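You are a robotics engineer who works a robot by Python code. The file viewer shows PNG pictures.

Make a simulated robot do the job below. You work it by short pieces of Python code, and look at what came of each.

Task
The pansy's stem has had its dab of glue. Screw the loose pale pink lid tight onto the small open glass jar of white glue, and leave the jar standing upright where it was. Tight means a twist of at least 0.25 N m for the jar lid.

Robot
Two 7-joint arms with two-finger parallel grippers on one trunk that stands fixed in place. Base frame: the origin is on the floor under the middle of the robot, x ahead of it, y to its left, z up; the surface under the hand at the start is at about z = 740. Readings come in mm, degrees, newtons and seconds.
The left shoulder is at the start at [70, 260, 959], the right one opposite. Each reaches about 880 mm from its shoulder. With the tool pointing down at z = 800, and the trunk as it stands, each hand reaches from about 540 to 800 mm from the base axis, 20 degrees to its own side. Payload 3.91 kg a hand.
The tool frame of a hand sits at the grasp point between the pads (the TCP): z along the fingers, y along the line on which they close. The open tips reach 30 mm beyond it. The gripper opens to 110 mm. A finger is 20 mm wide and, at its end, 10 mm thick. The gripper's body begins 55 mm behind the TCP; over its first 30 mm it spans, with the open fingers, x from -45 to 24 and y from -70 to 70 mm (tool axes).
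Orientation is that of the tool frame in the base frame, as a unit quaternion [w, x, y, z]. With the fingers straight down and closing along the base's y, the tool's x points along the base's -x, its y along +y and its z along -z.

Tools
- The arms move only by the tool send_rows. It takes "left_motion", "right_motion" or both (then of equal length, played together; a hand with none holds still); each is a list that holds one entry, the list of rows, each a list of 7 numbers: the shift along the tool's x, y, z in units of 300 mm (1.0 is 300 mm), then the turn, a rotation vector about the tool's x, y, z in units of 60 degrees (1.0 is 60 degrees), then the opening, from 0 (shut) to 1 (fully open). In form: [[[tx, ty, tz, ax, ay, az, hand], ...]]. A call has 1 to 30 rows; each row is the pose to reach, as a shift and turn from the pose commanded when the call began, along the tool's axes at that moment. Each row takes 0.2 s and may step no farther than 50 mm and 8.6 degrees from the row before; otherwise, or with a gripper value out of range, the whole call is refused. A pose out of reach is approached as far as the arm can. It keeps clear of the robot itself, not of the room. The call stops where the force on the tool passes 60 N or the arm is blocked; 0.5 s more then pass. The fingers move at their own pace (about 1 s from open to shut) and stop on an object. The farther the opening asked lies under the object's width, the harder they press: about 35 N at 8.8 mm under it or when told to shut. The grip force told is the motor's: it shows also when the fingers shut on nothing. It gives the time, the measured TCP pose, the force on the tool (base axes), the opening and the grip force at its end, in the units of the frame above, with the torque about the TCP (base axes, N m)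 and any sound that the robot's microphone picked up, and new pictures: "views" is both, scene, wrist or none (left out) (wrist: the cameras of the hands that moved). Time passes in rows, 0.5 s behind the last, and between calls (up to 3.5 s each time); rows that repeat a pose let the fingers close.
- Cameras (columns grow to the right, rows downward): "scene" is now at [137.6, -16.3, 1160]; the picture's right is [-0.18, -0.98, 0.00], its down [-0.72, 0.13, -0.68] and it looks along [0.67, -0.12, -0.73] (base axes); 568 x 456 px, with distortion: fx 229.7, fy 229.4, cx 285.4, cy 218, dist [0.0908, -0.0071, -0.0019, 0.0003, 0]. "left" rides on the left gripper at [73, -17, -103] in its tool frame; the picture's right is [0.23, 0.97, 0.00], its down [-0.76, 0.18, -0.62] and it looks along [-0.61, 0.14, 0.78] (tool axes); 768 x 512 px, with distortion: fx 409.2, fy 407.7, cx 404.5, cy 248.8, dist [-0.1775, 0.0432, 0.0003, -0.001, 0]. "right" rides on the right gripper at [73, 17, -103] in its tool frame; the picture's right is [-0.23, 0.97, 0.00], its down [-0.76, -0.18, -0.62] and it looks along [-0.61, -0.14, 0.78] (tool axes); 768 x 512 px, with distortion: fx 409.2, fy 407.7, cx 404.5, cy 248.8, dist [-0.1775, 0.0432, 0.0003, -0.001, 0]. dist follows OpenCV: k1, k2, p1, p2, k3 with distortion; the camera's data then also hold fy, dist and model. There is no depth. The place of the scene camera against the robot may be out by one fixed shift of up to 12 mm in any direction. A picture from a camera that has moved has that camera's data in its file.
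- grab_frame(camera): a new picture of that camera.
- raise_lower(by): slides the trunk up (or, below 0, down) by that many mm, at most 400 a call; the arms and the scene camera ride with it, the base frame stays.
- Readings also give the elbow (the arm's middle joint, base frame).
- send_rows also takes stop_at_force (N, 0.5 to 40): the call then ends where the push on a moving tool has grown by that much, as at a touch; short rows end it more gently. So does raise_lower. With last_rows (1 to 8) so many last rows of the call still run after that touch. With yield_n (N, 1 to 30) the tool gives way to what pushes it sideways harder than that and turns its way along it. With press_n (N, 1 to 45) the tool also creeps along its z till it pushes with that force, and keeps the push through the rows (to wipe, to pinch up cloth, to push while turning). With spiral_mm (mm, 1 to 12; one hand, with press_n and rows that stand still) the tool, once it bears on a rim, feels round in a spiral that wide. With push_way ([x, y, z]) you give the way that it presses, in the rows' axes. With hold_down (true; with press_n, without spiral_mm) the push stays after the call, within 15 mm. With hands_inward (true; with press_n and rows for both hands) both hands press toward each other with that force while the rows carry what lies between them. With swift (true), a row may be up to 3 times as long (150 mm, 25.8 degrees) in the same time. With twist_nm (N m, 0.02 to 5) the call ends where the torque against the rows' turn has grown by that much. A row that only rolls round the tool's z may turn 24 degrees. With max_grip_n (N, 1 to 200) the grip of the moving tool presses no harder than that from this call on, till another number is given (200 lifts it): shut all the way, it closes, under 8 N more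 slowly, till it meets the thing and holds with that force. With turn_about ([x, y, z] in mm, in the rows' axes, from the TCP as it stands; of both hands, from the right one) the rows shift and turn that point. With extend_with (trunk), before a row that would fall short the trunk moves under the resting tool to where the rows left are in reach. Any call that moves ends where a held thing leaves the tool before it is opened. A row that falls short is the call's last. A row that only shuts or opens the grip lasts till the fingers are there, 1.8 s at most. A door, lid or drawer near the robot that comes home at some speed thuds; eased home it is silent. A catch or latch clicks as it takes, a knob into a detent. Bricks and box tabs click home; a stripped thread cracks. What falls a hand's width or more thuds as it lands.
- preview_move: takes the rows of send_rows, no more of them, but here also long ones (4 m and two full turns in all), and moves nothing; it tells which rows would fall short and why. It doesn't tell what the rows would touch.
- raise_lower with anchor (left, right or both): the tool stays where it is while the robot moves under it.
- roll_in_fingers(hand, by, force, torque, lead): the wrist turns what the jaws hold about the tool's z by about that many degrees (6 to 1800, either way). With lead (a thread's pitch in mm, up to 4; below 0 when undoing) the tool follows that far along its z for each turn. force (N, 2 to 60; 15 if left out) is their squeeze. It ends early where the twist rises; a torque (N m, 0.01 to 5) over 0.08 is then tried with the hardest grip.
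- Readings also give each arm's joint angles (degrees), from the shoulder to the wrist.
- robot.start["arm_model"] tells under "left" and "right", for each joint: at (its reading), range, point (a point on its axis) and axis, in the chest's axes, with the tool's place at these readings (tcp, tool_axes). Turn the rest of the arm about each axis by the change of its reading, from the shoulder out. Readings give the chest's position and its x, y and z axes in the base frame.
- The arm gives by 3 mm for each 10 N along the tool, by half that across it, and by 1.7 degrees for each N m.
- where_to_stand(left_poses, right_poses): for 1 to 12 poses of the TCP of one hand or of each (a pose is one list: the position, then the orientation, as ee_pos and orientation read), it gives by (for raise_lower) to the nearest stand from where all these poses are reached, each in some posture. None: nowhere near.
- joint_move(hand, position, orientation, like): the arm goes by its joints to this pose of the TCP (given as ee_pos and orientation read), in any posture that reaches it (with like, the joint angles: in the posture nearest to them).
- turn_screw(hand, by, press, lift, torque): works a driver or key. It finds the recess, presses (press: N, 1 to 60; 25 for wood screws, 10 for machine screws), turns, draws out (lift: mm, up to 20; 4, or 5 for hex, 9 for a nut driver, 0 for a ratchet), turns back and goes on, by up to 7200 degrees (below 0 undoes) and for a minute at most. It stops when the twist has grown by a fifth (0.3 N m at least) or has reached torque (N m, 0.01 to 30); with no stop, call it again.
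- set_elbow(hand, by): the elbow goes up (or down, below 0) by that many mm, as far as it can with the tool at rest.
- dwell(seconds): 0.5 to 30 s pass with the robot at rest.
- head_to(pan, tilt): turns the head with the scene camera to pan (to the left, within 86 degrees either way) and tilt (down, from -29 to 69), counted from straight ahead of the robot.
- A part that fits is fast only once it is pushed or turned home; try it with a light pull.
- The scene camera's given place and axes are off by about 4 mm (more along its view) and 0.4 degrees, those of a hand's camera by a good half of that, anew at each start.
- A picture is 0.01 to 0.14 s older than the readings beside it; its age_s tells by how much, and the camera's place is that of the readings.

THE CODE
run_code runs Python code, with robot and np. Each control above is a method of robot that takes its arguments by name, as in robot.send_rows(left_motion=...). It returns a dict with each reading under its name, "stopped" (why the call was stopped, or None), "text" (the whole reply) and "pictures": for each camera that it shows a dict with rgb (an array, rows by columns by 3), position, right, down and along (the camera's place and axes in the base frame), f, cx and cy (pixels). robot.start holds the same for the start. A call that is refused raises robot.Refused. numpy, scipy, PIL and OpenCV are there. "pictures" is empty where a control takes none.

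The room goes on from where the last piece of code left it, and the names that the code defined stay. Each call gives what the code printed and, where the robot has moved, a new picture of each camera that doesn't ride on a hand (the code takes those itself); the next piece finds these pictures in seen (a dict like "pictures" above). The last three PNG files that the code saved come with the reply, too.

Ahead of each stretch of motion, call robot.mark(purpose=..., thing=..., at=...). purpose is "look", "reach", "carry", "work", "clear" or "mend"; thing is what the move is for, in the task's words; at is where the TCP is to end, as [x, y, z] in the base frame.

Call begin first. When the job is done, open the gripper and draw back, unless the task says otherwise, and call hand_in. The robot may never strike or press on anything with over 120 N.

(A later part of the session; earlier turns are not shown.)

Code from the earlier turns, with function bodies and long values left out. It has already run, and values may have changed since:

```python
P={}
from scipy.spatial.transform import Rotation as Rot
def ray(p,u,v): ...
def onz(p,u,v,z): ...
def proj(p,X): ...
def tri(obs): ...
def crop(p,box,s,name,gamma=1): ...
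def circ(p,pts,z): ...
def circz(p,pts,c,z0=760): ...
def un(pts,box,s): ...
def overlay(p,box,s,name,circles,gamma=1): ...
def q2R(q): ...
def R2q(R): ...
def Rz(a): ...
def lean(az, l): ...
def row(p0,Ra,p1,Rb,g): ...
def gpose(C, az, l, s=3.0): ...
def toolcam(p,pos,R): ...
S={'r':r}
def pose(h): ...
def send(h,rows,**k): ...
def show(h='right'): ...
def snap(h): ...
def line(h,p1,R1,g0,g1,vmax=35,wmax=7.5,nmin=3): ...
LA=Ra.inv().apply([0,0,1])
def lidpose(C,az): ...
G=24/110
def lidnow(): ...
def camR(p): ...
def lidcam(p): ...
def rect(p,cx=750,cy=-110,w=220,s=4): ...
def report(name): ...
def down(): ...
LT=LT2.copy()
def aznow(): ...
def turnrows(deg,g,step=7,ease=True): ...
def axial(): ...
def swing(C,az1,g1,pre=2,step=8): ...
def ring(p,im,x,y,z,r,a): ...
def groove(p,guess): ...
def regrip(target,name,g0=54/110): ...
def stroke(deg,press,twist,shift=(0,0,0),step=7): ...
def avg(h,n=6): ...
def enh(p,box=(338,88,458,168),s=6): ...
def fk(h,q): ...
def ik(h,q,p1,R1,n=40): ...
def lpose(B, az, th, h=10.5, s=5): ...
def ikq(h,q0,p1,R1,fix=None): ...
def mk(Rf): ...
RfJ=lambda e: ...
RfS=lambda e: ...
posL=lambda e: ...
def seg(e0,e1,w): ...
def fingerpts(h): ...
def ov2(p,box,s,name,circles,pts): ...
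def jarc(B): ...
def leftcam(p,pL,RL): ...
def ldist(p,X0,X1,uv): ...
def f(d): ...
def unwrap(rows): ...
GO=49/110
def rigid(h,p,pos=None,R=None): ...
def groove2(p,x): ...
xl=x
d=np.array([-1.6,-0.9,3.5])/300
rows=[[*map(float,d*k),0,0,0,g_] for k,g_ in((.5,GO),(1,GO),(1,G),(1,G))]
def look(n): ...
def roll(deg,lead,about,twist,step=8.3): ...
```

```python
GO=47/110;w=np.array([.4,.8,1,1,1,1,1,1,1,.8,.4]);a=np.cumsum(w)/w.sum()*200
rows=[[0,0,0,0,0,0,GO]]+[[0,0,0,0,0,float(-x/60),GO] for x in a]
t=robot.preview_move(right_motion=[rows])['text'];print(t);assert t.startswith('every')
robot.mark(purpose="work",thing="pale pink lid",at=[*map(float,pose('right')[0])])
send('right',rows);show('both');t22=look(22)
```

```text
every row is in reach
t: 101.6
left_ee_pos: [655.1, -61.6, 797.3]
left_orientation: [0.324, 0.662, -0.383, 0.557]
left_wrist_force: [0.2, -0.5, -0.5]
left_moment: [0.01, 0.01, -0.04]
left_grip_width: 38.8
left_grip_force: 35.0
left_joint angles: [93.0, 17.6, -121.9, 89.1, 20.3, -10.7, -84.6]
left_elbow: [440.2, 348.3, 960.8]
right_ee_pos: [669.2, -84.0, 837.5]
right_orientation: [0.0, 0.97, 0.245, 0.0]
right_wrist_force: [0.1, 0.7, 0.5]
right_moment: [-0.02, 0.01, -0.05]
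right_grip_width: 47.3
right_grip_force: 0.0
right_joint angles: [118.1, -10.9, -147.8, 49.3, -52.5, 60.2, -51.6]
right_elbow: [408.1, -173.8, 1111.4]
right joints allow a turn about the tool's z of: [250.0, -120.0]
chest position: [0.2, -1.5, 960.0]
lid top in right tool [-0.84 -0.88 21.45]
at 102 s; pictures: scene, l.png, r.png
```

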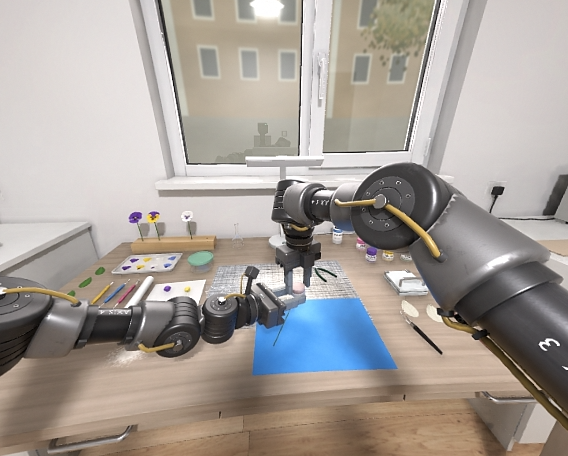

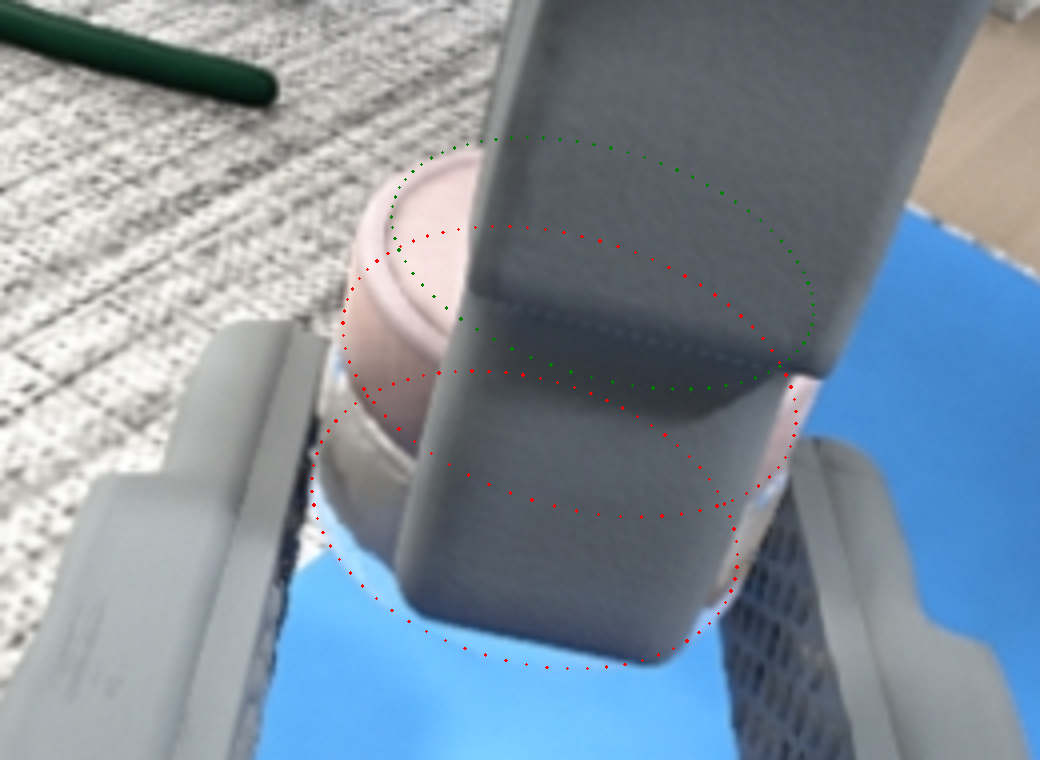

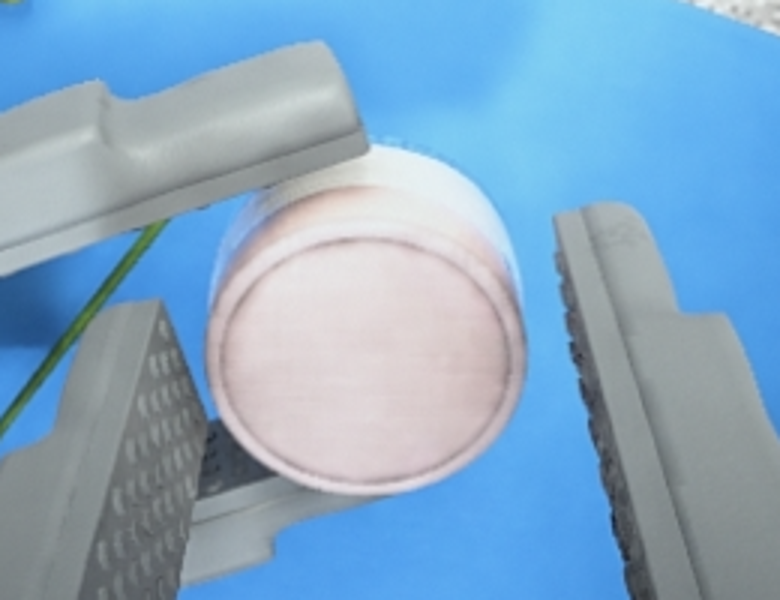

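```python
d=np.array([-.5,-0.6,-1.0])/300
send('right',[[*map(float,d),0,0,0,g_] for g_ in(GO,G,G)]);t23=look(23)
print(S['r']['right_grip_width'],S['r']['right_grip_force'])
if 21.5<t23[2]<24 and S['r']['right_grip_force']>8:
    roll(145,3.0,[float(t23[0]),0,25],0.12,step=5);look(24)
```

```text
lid top in right tool [-0.06 -0.07 22.24]
38.2 13.6
every row is in reach
t: 106.8
left_ee_pos: [656.2, -61.7, 796.9]
left_orientation: [0.325, 0.663, -0.381, 0.556]
left_wrist_force: [0.1, -0.1, 0.6]
left_moment: [-0.03, 0.0, 0.21]
left_grip_width: 38.8
left_grip_force: 34.6
left_joint angles: [92.9, 17.5, -121.8, 89.0, 20.2, -10.8, -84.4]
left_elbow: [440.2, 348.3, 960.8]
right_ee_pos: [670.5, -83.8, 836.4]
right_orientation: [0.003, 0.901, -0.435, -0.001]
right_wrist_force: [-0.7, -2.0, -0.3]
right_moment: [0.01, -0.02, -0.2]
right_grip_width: 38.2
right_grip_force: 13.0
right_joint angles: [114.0, -13.0, -143.9, 39.2, -67.9, 59.9, 14.0]
right_elbow: [414.1, -156.7, 1086.4]
right joints allow a turn about the tool's z of: [170.0, -190.0]
chest position: [-1.6, 0.5, 959.4]
stopped in row 18 (right hand): the torque grew by the amount asked; the commanded pose is now the measured one
az 128.45764312846055
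lid top in right tool [-0.26 -0.21 22.56]
at 107 s; pictures: scene, l.png, r.png
```

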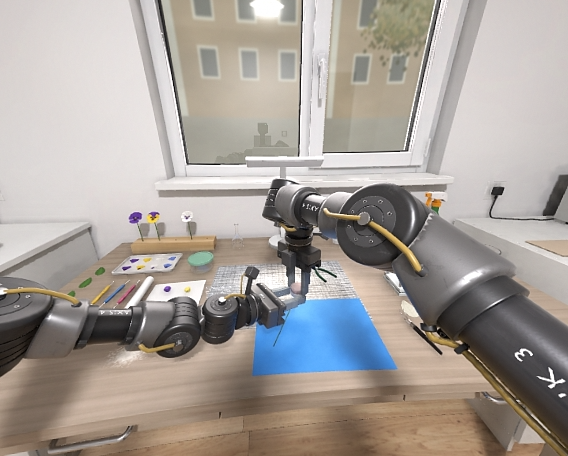

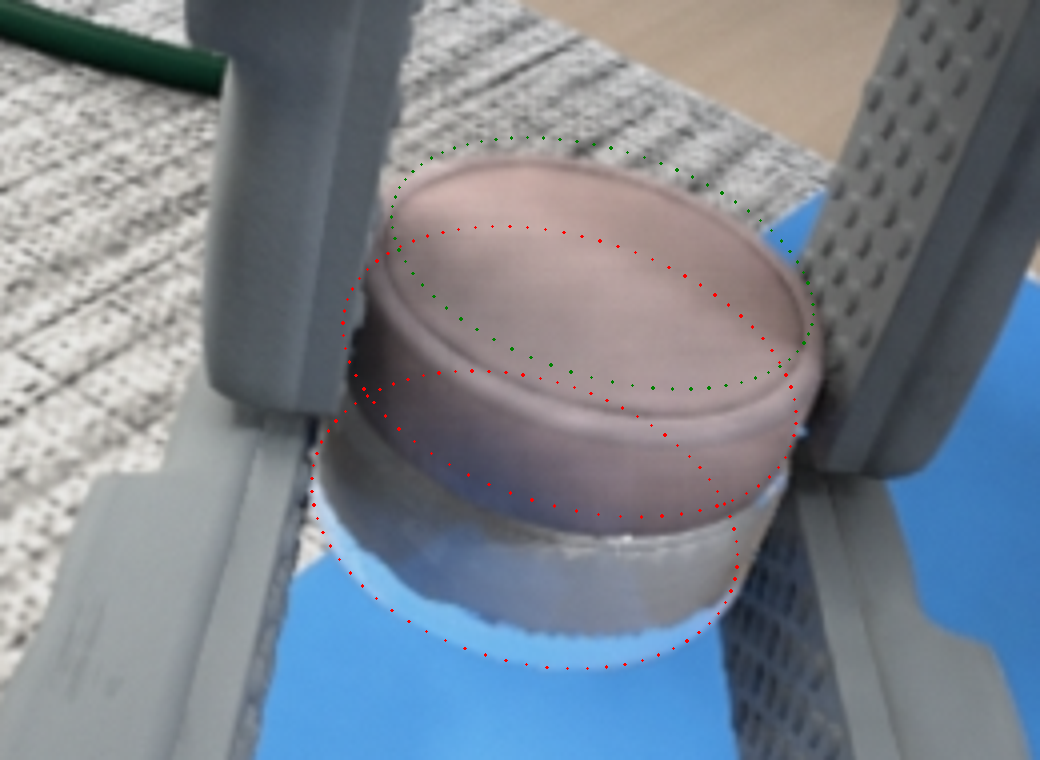

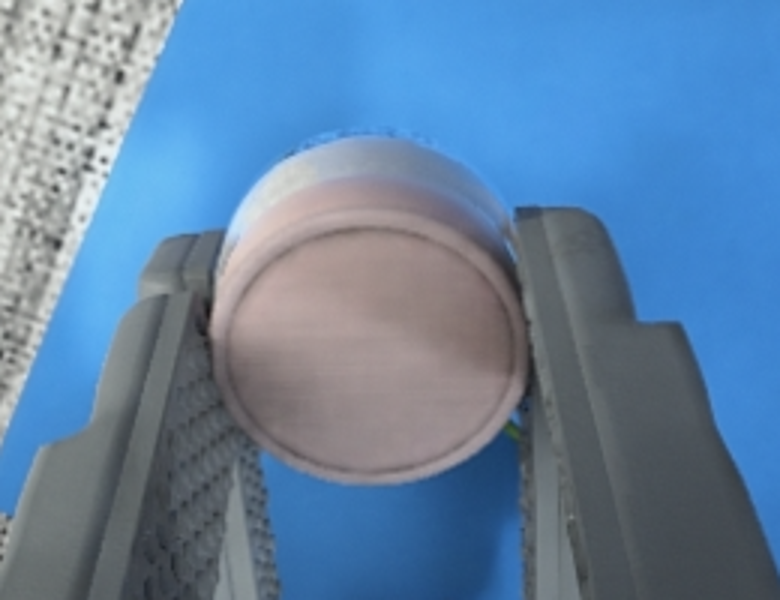

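```python
robot.mark(purpose="work",thing="pale pink lid",at=[*map(float,pose('right')[0])])
def tq():
    r=S['r'];print('az %.1f'%(aznow()%360),'R',r['right_moment'],r['right_wrist_force'],'L',r['left_moment'],r['left_wrist_force'],r['right_grip_force'],r['stopped'],[l for l in r['text'].split('\n') if 'sound' in l or 'hear' in l]);return r['right_moment'][2]
send('right',[[0,0,0,0,0,a/60,G] for a in(.5,1.5,3)],max_grip_n=200);m=tq();tot=3
while m<0.36 and tot<14:
    send('right',[[0,0,0,0,0,a/60,G] for a in(1,2)]);m=tq();tot+=2
look(25)
```

```text
az 126.3 R [0.03, 0.04, 0.22] [-0.5, -0.5, 0.3] L [-0.02, 0.0, -0.2] [1.2, 1.4, 0.2] 33.8 None []
az 124.5 R [-0.03, 0.0, 0.21] [-0.9, -0.1, 0.4] L [0.01, 0.05, -0.21] [0.2, 1.0, 1.1] 33.7 None []
az 122.4 R [0.05, 0.01, 0.27] [-1.0, 1.1, -0.9] L [-0.03, 0.07, -0.27] [1.7, -0.5, 0.0] 34.1 None []
az 120.7 R [0.04, -0.03, 0.31] [-1.0, 1.4, 0.2] L [0.07, 0.04, -0.28] [1.9, -2.7, 0.1] 33.9 None []
az 118.3 R [-0.04, 0.01, 0.34] [-0.3, 0.7, -0.1] L [0.04, 0.04, -0.34] [0.6, -0.5, -0.1] 33.7 None []
az 116.8 R [-0.02, 0.0, 0.34] [-1.1, 0.0, 0.4] L [0.02, 0.06, -0.34] [2.6, 1.1, 0.4] 34.0 None []
az 114.9 R [-0.02, -0.01, 0.38] [-1.4, -1.3, 1.2] L [0.06, 0.1, -0.38] [1.4, 0.8, 0.2] 33.5 None []
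lid top in right tool [-0.3  -0.22 22.61]
at 112 s; pictures: scene, l.png, r.png
```

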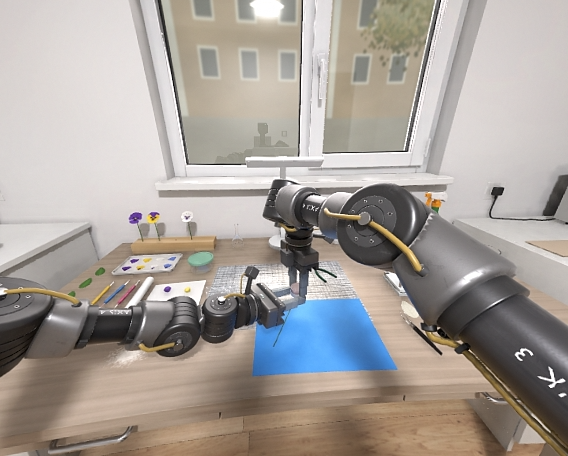

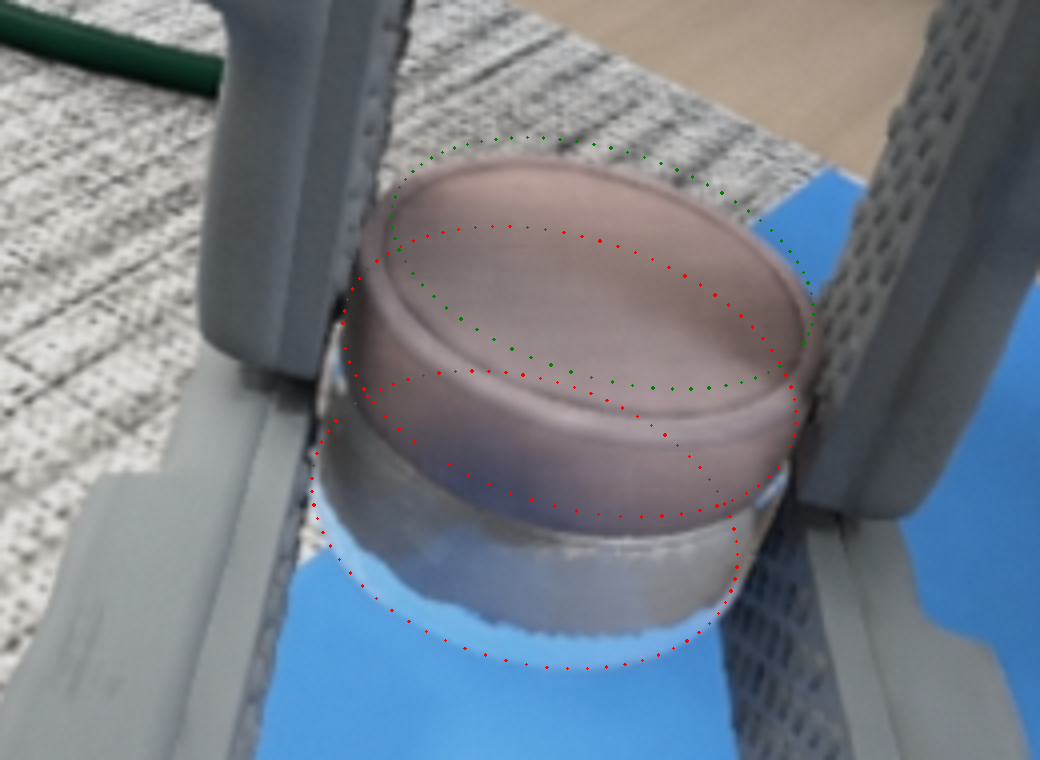

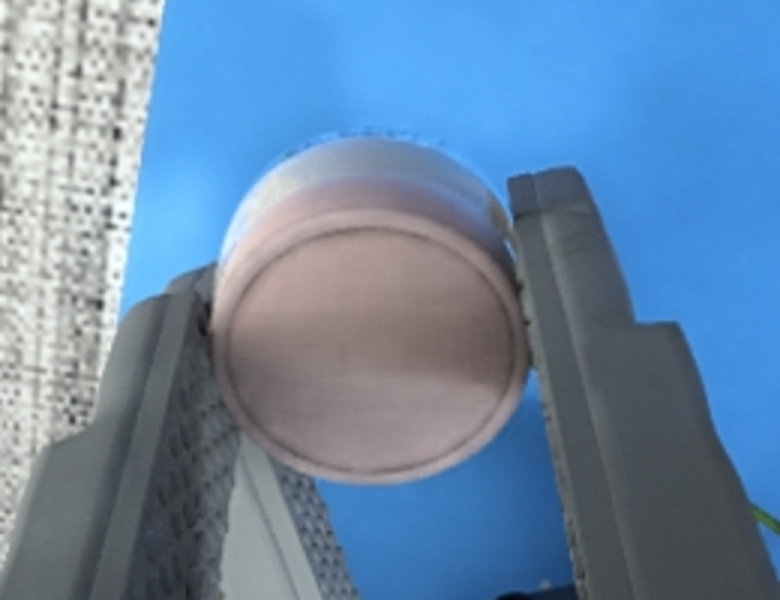

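```python
p0,Ra=pose('right');t0=np.array([-.3,0,22.6+10.8]);c0=p0+Ra.apply(t0);az0=aznow()%360
GO=49/110;Rend=lidpose(c0,45)[1];rv=(Ra.inv()*Rend).as_rotvec()
w=np.array([.25,.65]+[1]*8+[.65,.25]);es=np.cumsum(w)/w.sum()
rows=[[0,0,0,0,0,0,GO]]
for e in es:
    R=Ra*Rot.from_rotvec(e*rv);rows.append(row(p0,Ra,c0+[0,0,2.5*np.sin(np.pi*e)]-R.apply(t0+e*(LT-t0)),R,GO))
t=robot.preview_move(right_motion=[rows])['text'];print(t);assert t.startswith('every')
robot.mark(purpose="reach",thing="closed glue jar",at=[*map(float,lidpose(c0,45)[0])])
send('right',rows);show('both');t26=look(26);print(LT+10.8*LA)
```

```text
every row is in reach
t: 115.6
left_ee_pos: [656.1, -61.7, 797.2]
left_orientation: [0.325, 0.662, -0.383, 0.556]
left_wrist_force: [0.9, -0.9, 0.4]
left_moment: [0.01, 0.02, -0.01]
left_grip_width: 38.8
left_grip_force: 34.6
left_joint angles: [92.9, 17.5, -121.8, 88.9, 20.3, -10.3, -84.4]
left_elbow: [437.7, 350.0, 961.1]
right_ee_pos: [662.5, -89.0, 838.7]
right_orientation: [0.198, -0.368, 0.905, 0.077]
right_wrist_force: [-0.6, 0.1, 0.2]
right_moment: [0.0, 0.03, 0.01]
right_grip_width: 48.9
right_grip_force: 0.1
right_joint angles: [107.4, 16.9, -98.2, 76.4, -67.1, 9.4, 109.4]
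right_elbow: [421.7, -341.6, 1065.3]
right joints allow a turn about the tool's z of: [70.0, -300.0]
chest position: [0.2, 0.2, 960.1]
lid top in right tool [ 1.58 -0.88 24.84]
[ 2.65459974 -0.0308204  23.99854406]
at 116 s; pictures: scene, l.png, r.png
```

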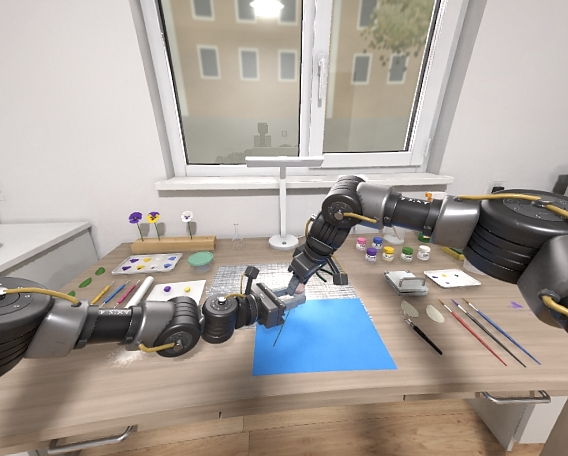

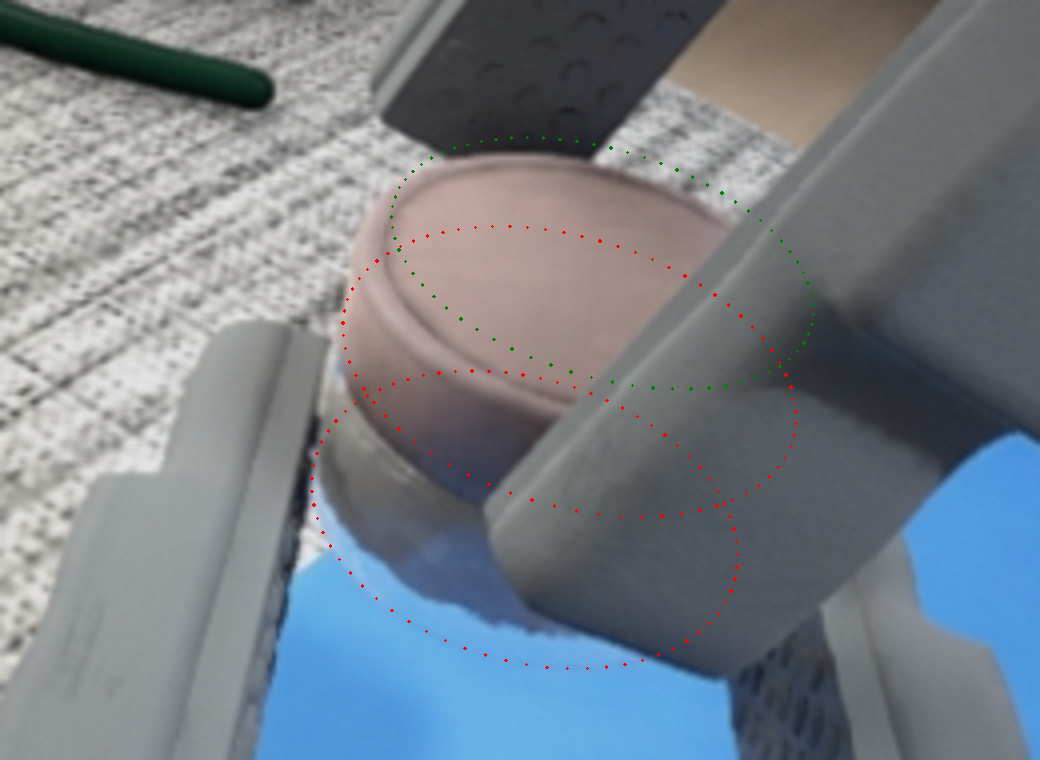

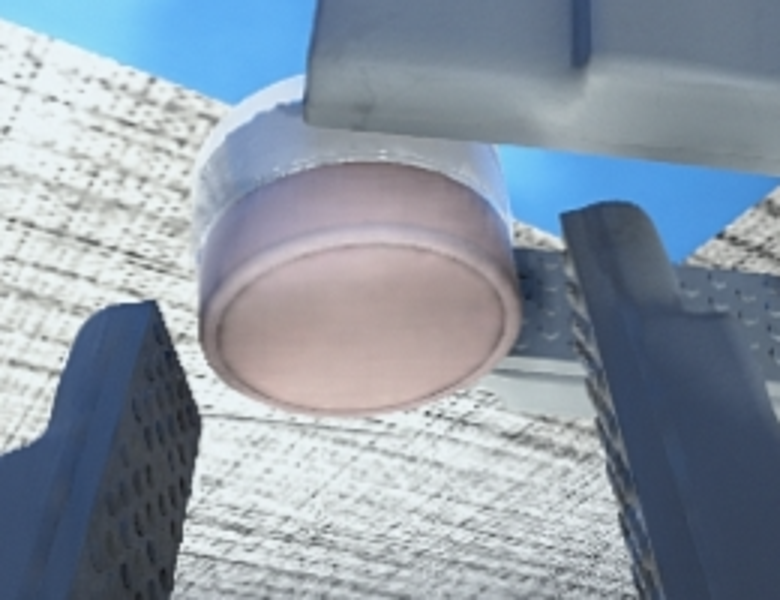

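```python
d=np.array([-.7,-0.7,0.8])/300
send('right',[[*map(float,d),0,0,0,g_] for g_ in(46/110,41/110,G,G)]);tq();t27=look(27);print(S['r']['right_grip_width'])
```

```text
az 44.3 R [0.0, 0.0, -0.03] [-0.3, 0.5, 0.2] L [0.0, 0.03, 0.02] [0.5, -0.2, -0.6] 35.0 None []
lid top in right tool [ 1.13 -0.44 24.09]
37.8
at 117 s; pictures: scene, l.png, r.png
```

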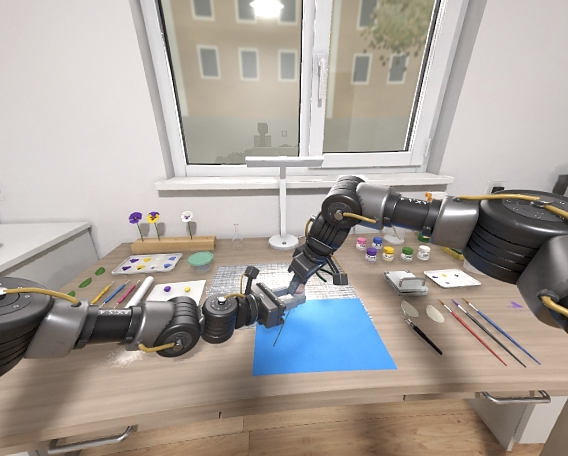

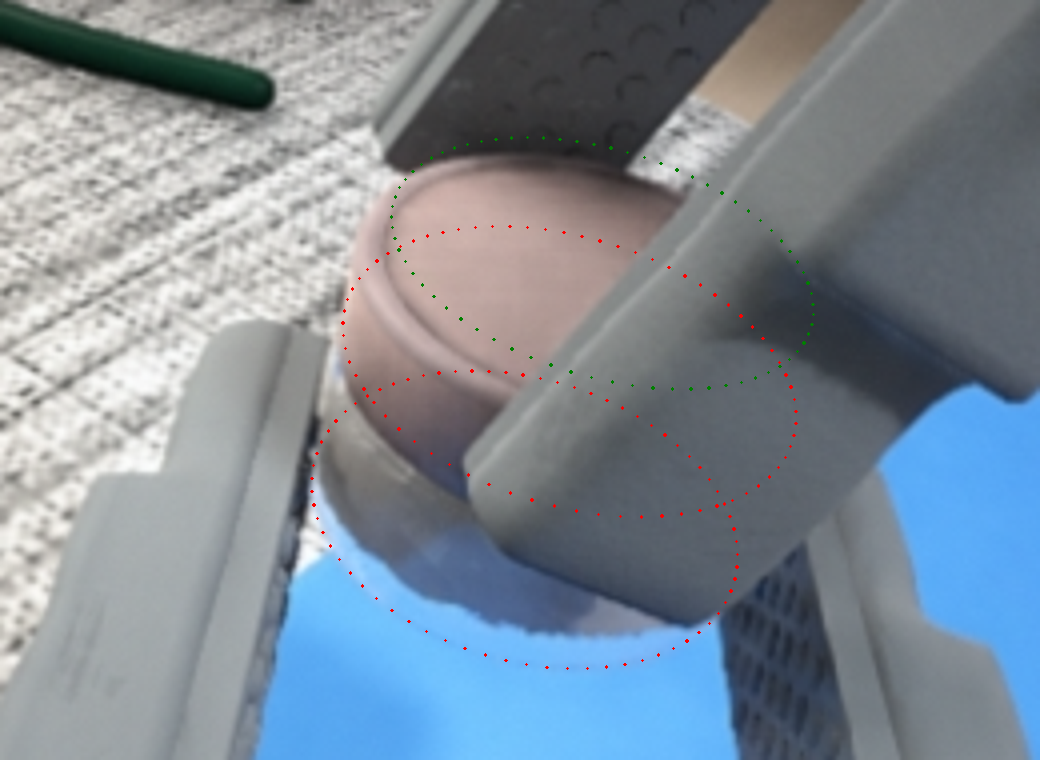

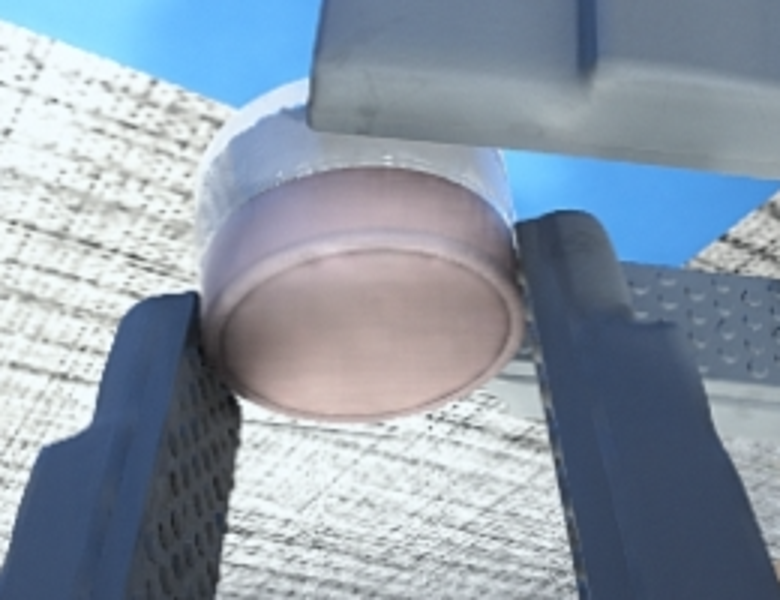

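```python
pL,RL=pose('left');pe=pL-RL.apply([0,0,150])+[0,0,50];cm=pL-RL.apply([0,0,100])
rowsL=[[0,0,0,0,0,0,58/110]];n=8
for i in range(1,n+1):
    t=i/n;e=t*t*(3-2*t);rowsL.append(row(pL,RL,(1-e)**2*pL+2*e*(1-e)*cm+e*e*pe,RL,(58+32*e)/110))
t=robot.preview_move(left_motion=[rowsL])['text'];print(t);assert t.startswith('every')
robot.mark(purpose="clear",thing="glue jar",at=[*map(float,pe)])
send('left',rowsL);print(S['r']['stopped'],S['r']['left_elbow'],S['r']['right_grip_width'])
p0,Ra=pose('right');T0=p0+Ra.apply(t27);T3=np.array([757.8,-61.6,740+25.6+7]);T1=T0+[45,12,0];T2=T3+[0,0,35]
rows=[];n=11
for i in range(1,n+1):
    t=i/n;e=t*t*(3-2*t);T=(1-e)**3*T0+3*(1-e)**2*e*T1+3*(1-e)*e*e*T2+e**3*T3;rows.append(row(p0,Ra,p0+T-T0,Ra,G))
t=robot.preview_move(right_motion=[rows])['text'];print(t);assert t.startswith('every')
robot.mark(purpose="carry",thing="closed glue jar",at=[*map(float,p0+T3-T0-[0,0,7])])
send('right',rows);show();print(pose('right')[0]+pose('right')[1].apply(t27))
P['r28']=snap('right');P['l28']=snap('left')
crop(P['r28'],(280,60,540,280),4,'r.png');crop(P['l28'],(0,0,768,512),2,'l.png')
```

```text
every row is in reach
None [366.6, 489.6, 1015.1] 37.8
every row is in reach
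t: 121.8
right_ee_pos: [749.8, -66.7, 796.3]
right_orientation: [0.197, -0.369, 0.905, 0.077]
right_wrist_force: [0.3, -0.1, 0.5]
right_moment: [0.0, 0.02, 0.02]
right_grip_width: 37.8
right_grip_force: 35.1
right_joint angles: [101.9, -0.7, -109.4, 35.9, -61.8, 24.3, 91.3]
right_elbow: [439.4, -226.2, 1026.4]
right joints allow a turn about the tool's z of: [100.0, -300.0]
chest position: [0.5, -1.0, 958.2]
[756.59100283 -60.88054585 773.90263613]
at 122 s; pictures: scene, r.png, l.png
```

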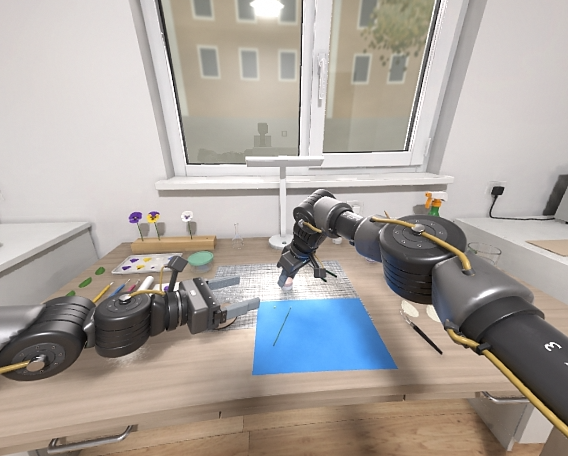

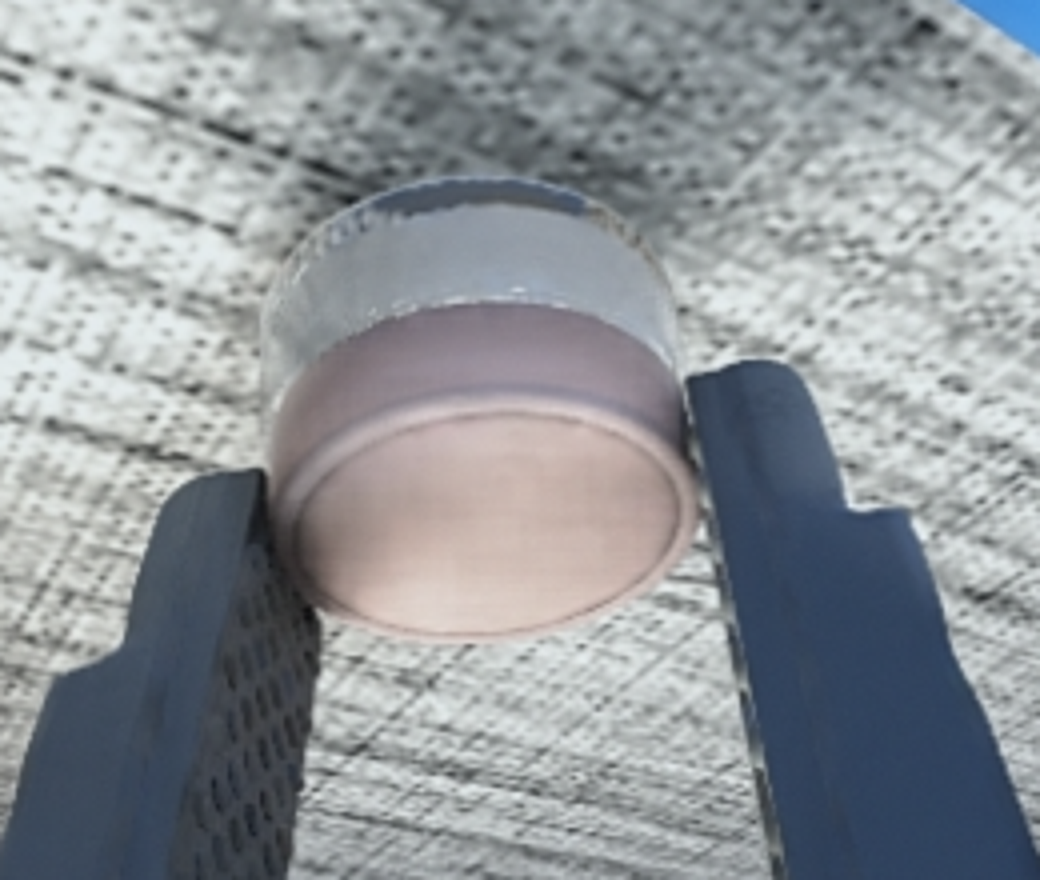

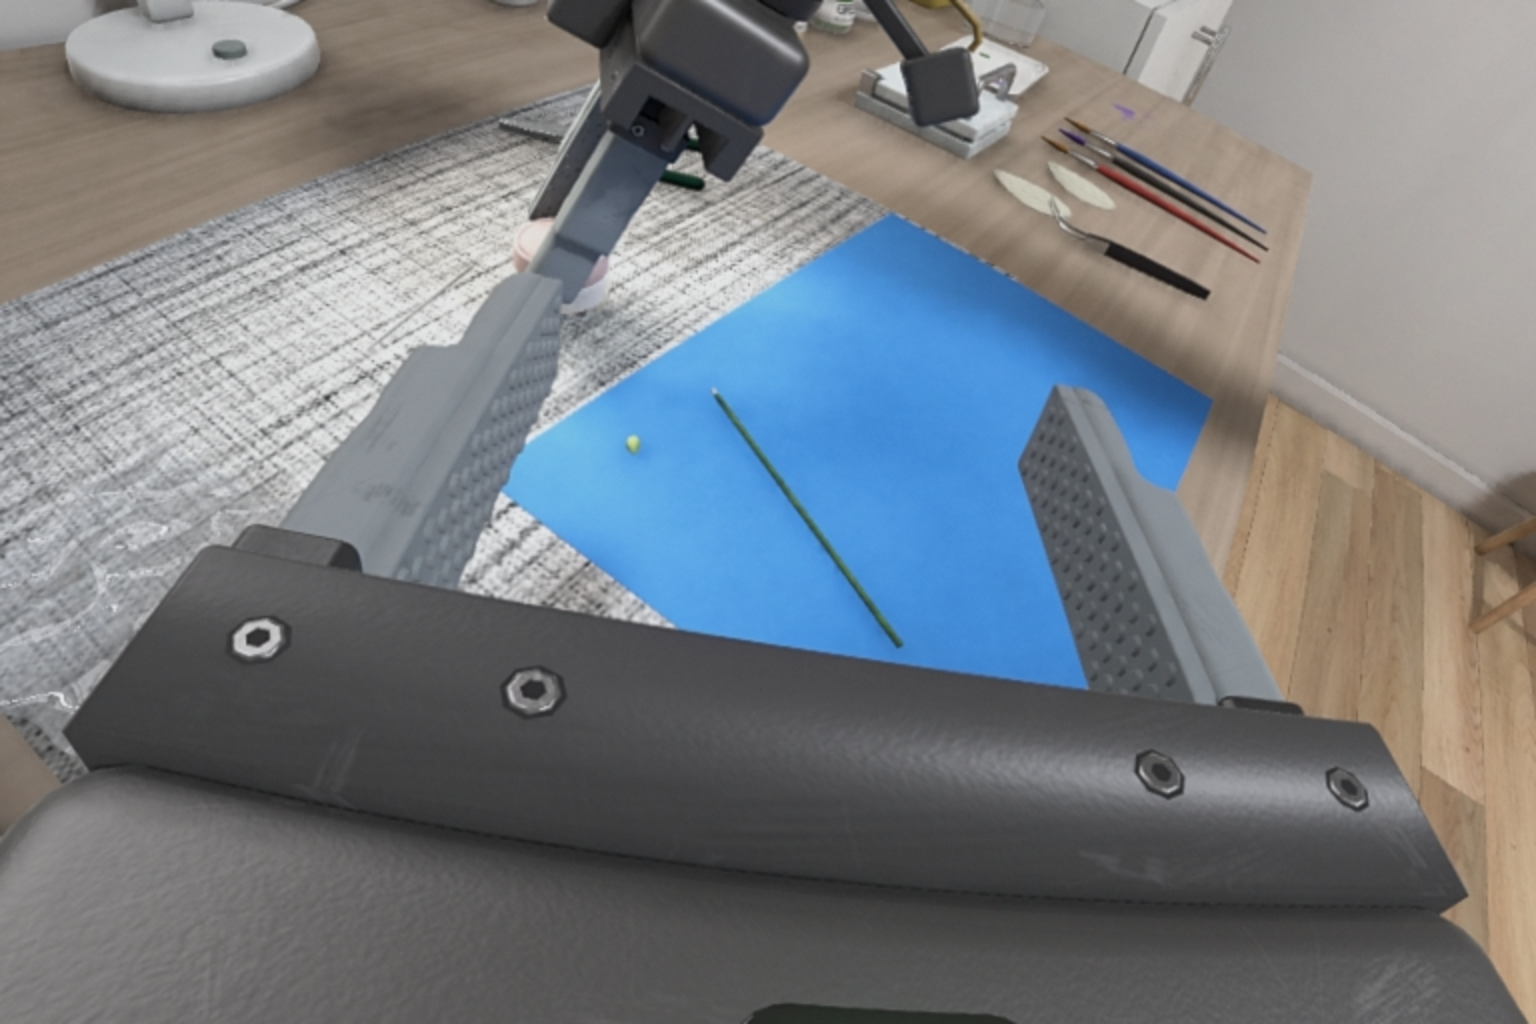

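```python
p0,Ra=pose('right')
send('right',[row(p0,Ra,p0+[.5,0,-z],Ra,G) for z in(2,4,5.5,7,8,9,10,11,12,13)],stop_at_force=3);show()
p0,Ra=pose('right');top=p0+Ra.apply(t27);print(top)
if S['r']['stopped'] and top[2]<768:
    pe=p0-Ra.apply([0,0,110])+[-50,-35,0];cm=p0-Ra.apply([0,0,70])
    rows=[[0,0,0,0,0,0,58/110]];n=8
    for i in range(1,n+1):
        t=i/n;e=t*t*(3-2*t);rows.append(row(p0,Ra,(1-e)**2*p0+2*e*(1-e)*cm+e*e*pe,Ra,(58+32*e)/110))
    t=robot.preview_move(right_motion=[rows])['text'];print(t);assert t.startswith('every')
    robot.mark(purpose="clear",thing="closed glue jar",at=[*map(float,pe)])
    send('right',rows);show()
    P['r29']=snap('right');P['l29']=snap('left')
    u,v=proj(P['r29'],[757.8,-61.6,752])[0].astype(int)
    overlay(P['r29'],(u-60,v-50,u+60,v+50),7,'a.png',[(757.8,-61.6,741,19.5,'red'),(757.8,-61.6,765.6,17,'green')])
    crop(P['r29'],(0,0,768,512),2,'r.png');crop(P['l29'],(150,40,500,280),3,'l.png')
```

```text
t: 124.3
right_ee_pos: [751.2, -66.6, 786.7]
right_orientation: [0.197, -0.369, 0.905, 0.078]
right_wrist_force: [0.2, -0.3, 0.9]
right_moment: [0.02, -0.02, -0.04]
right_grip_width: 37.8
right_grip_force: 35.0
right_joint angles: [101.1, -0.4, -109.0, 36.4, -61.3, 23.2, 91.3]
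right_elbow: [442.7, -226.9, 1017.6]
right joints allow a turn about the tool's z of: [110.0, -300.0]
chest position: [0.4, -1.1, 958.2]
stopped in row 10 (right hand): the force on the tool changed by as much as was asked; the commanded pose now lies on the row's line, as far along as the tool got
[757.97217428 -60.73733975 764.30820362]
every row is in reach
t: 126.8
right_ee_pos: [666.4, -133.4, 884.9]
right_orientation: [0.2, -0.365, 0.906, 0.079]
right_wrist_force: [-0.1, -0.6, 0.9]
right_moment: [0.0, 0.0, 0.0]
right_grip_width: 88.6
right_grip_force: 0.1
right_joint angles: [111.9, 21.1, -97.8, 75.1, -70.4, 14.4, 105.1]
right_elbow: [407.9, -370.6, 1089.3]
right joints allow a turn about the tool's z of: [70.0, -300.0]
chest position: [0.5, -1.3, 958.1]
at 127 s; pictures: scene, a.png, r.png, l.png
```

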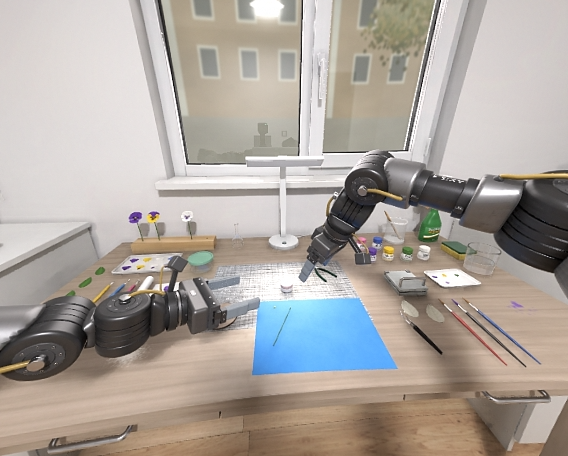

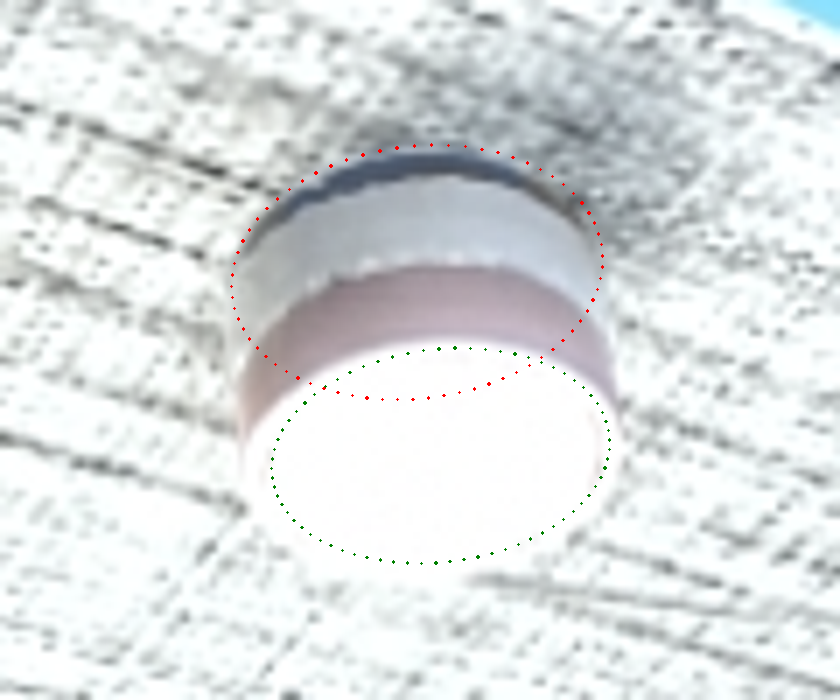

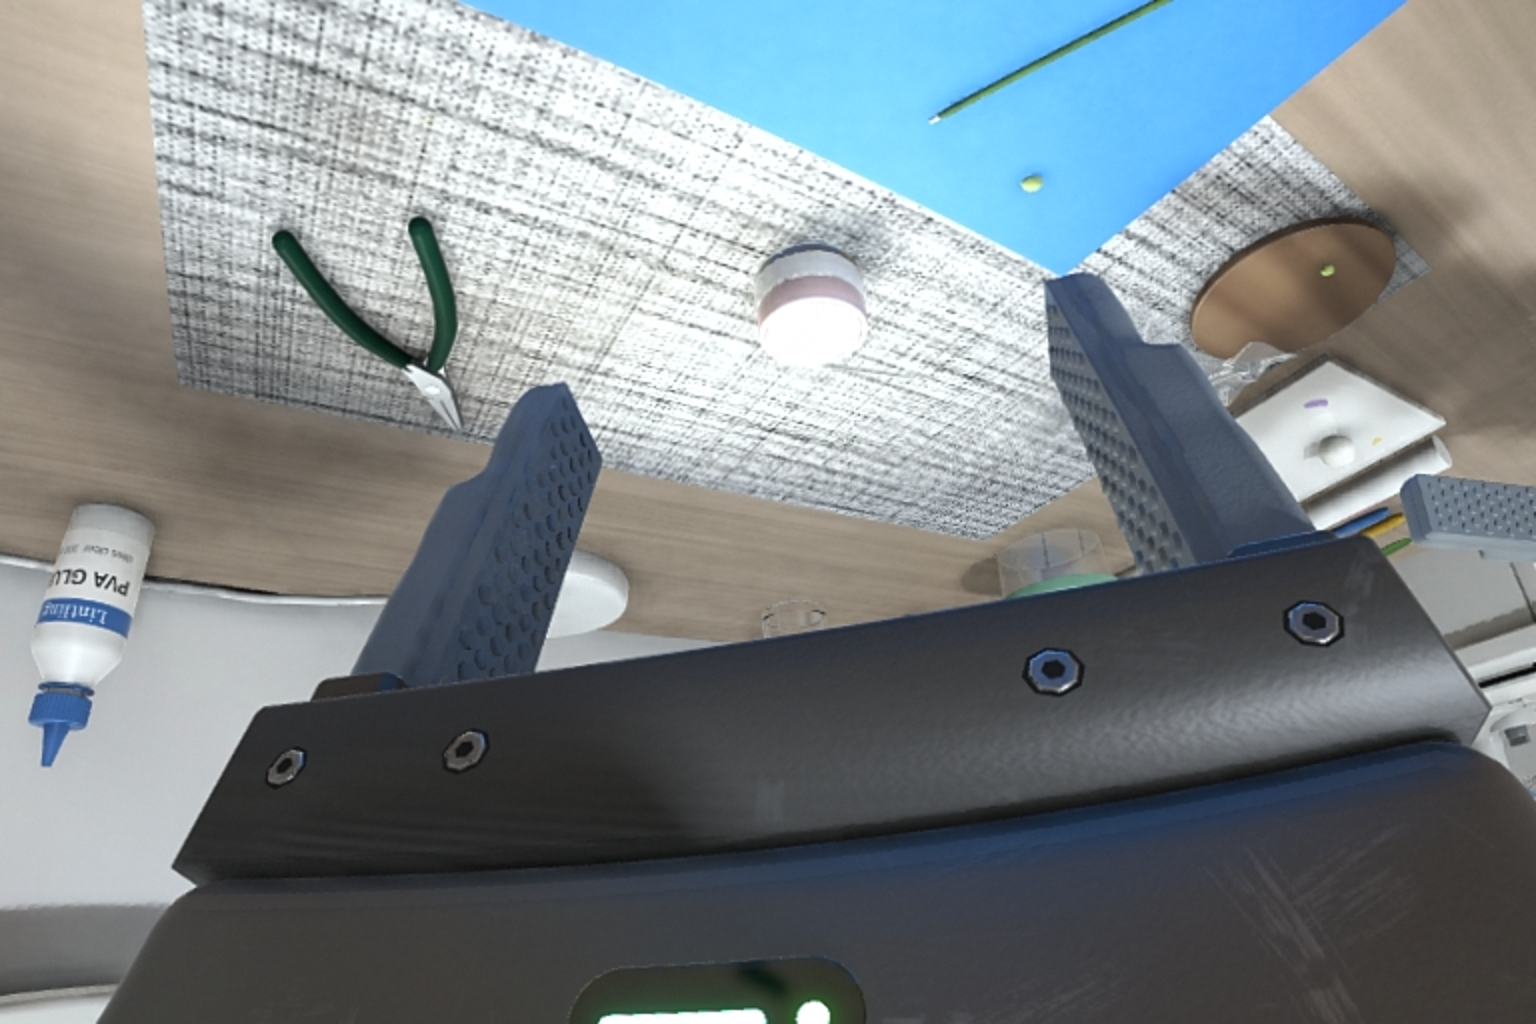

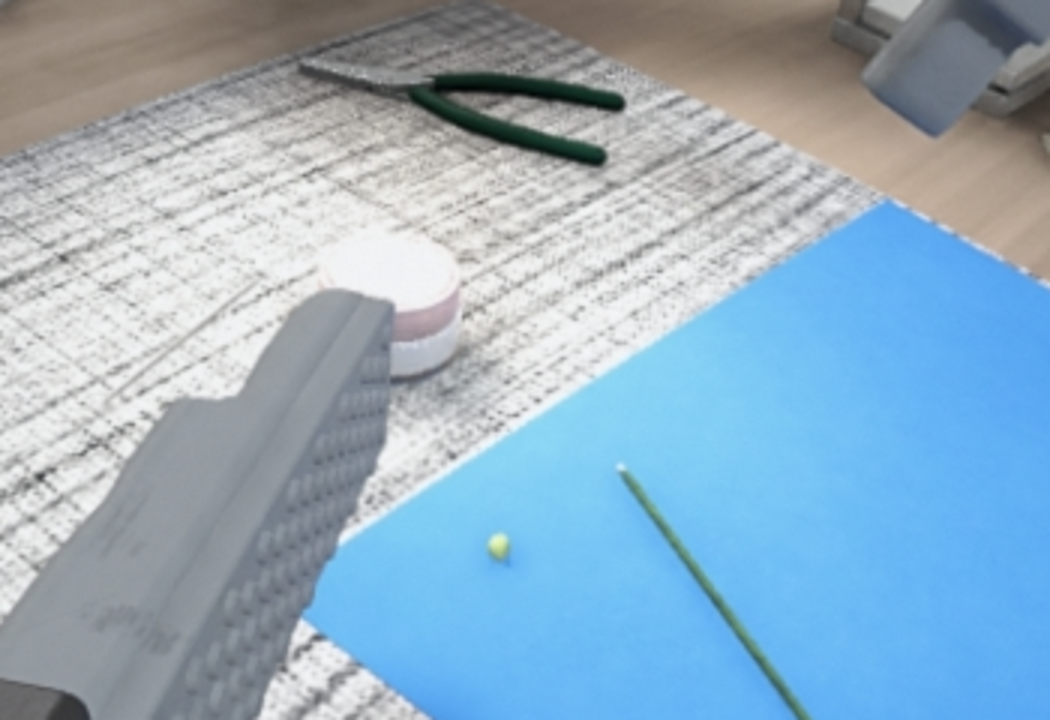

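Request:
hand_in()

```text
Handed in.
```

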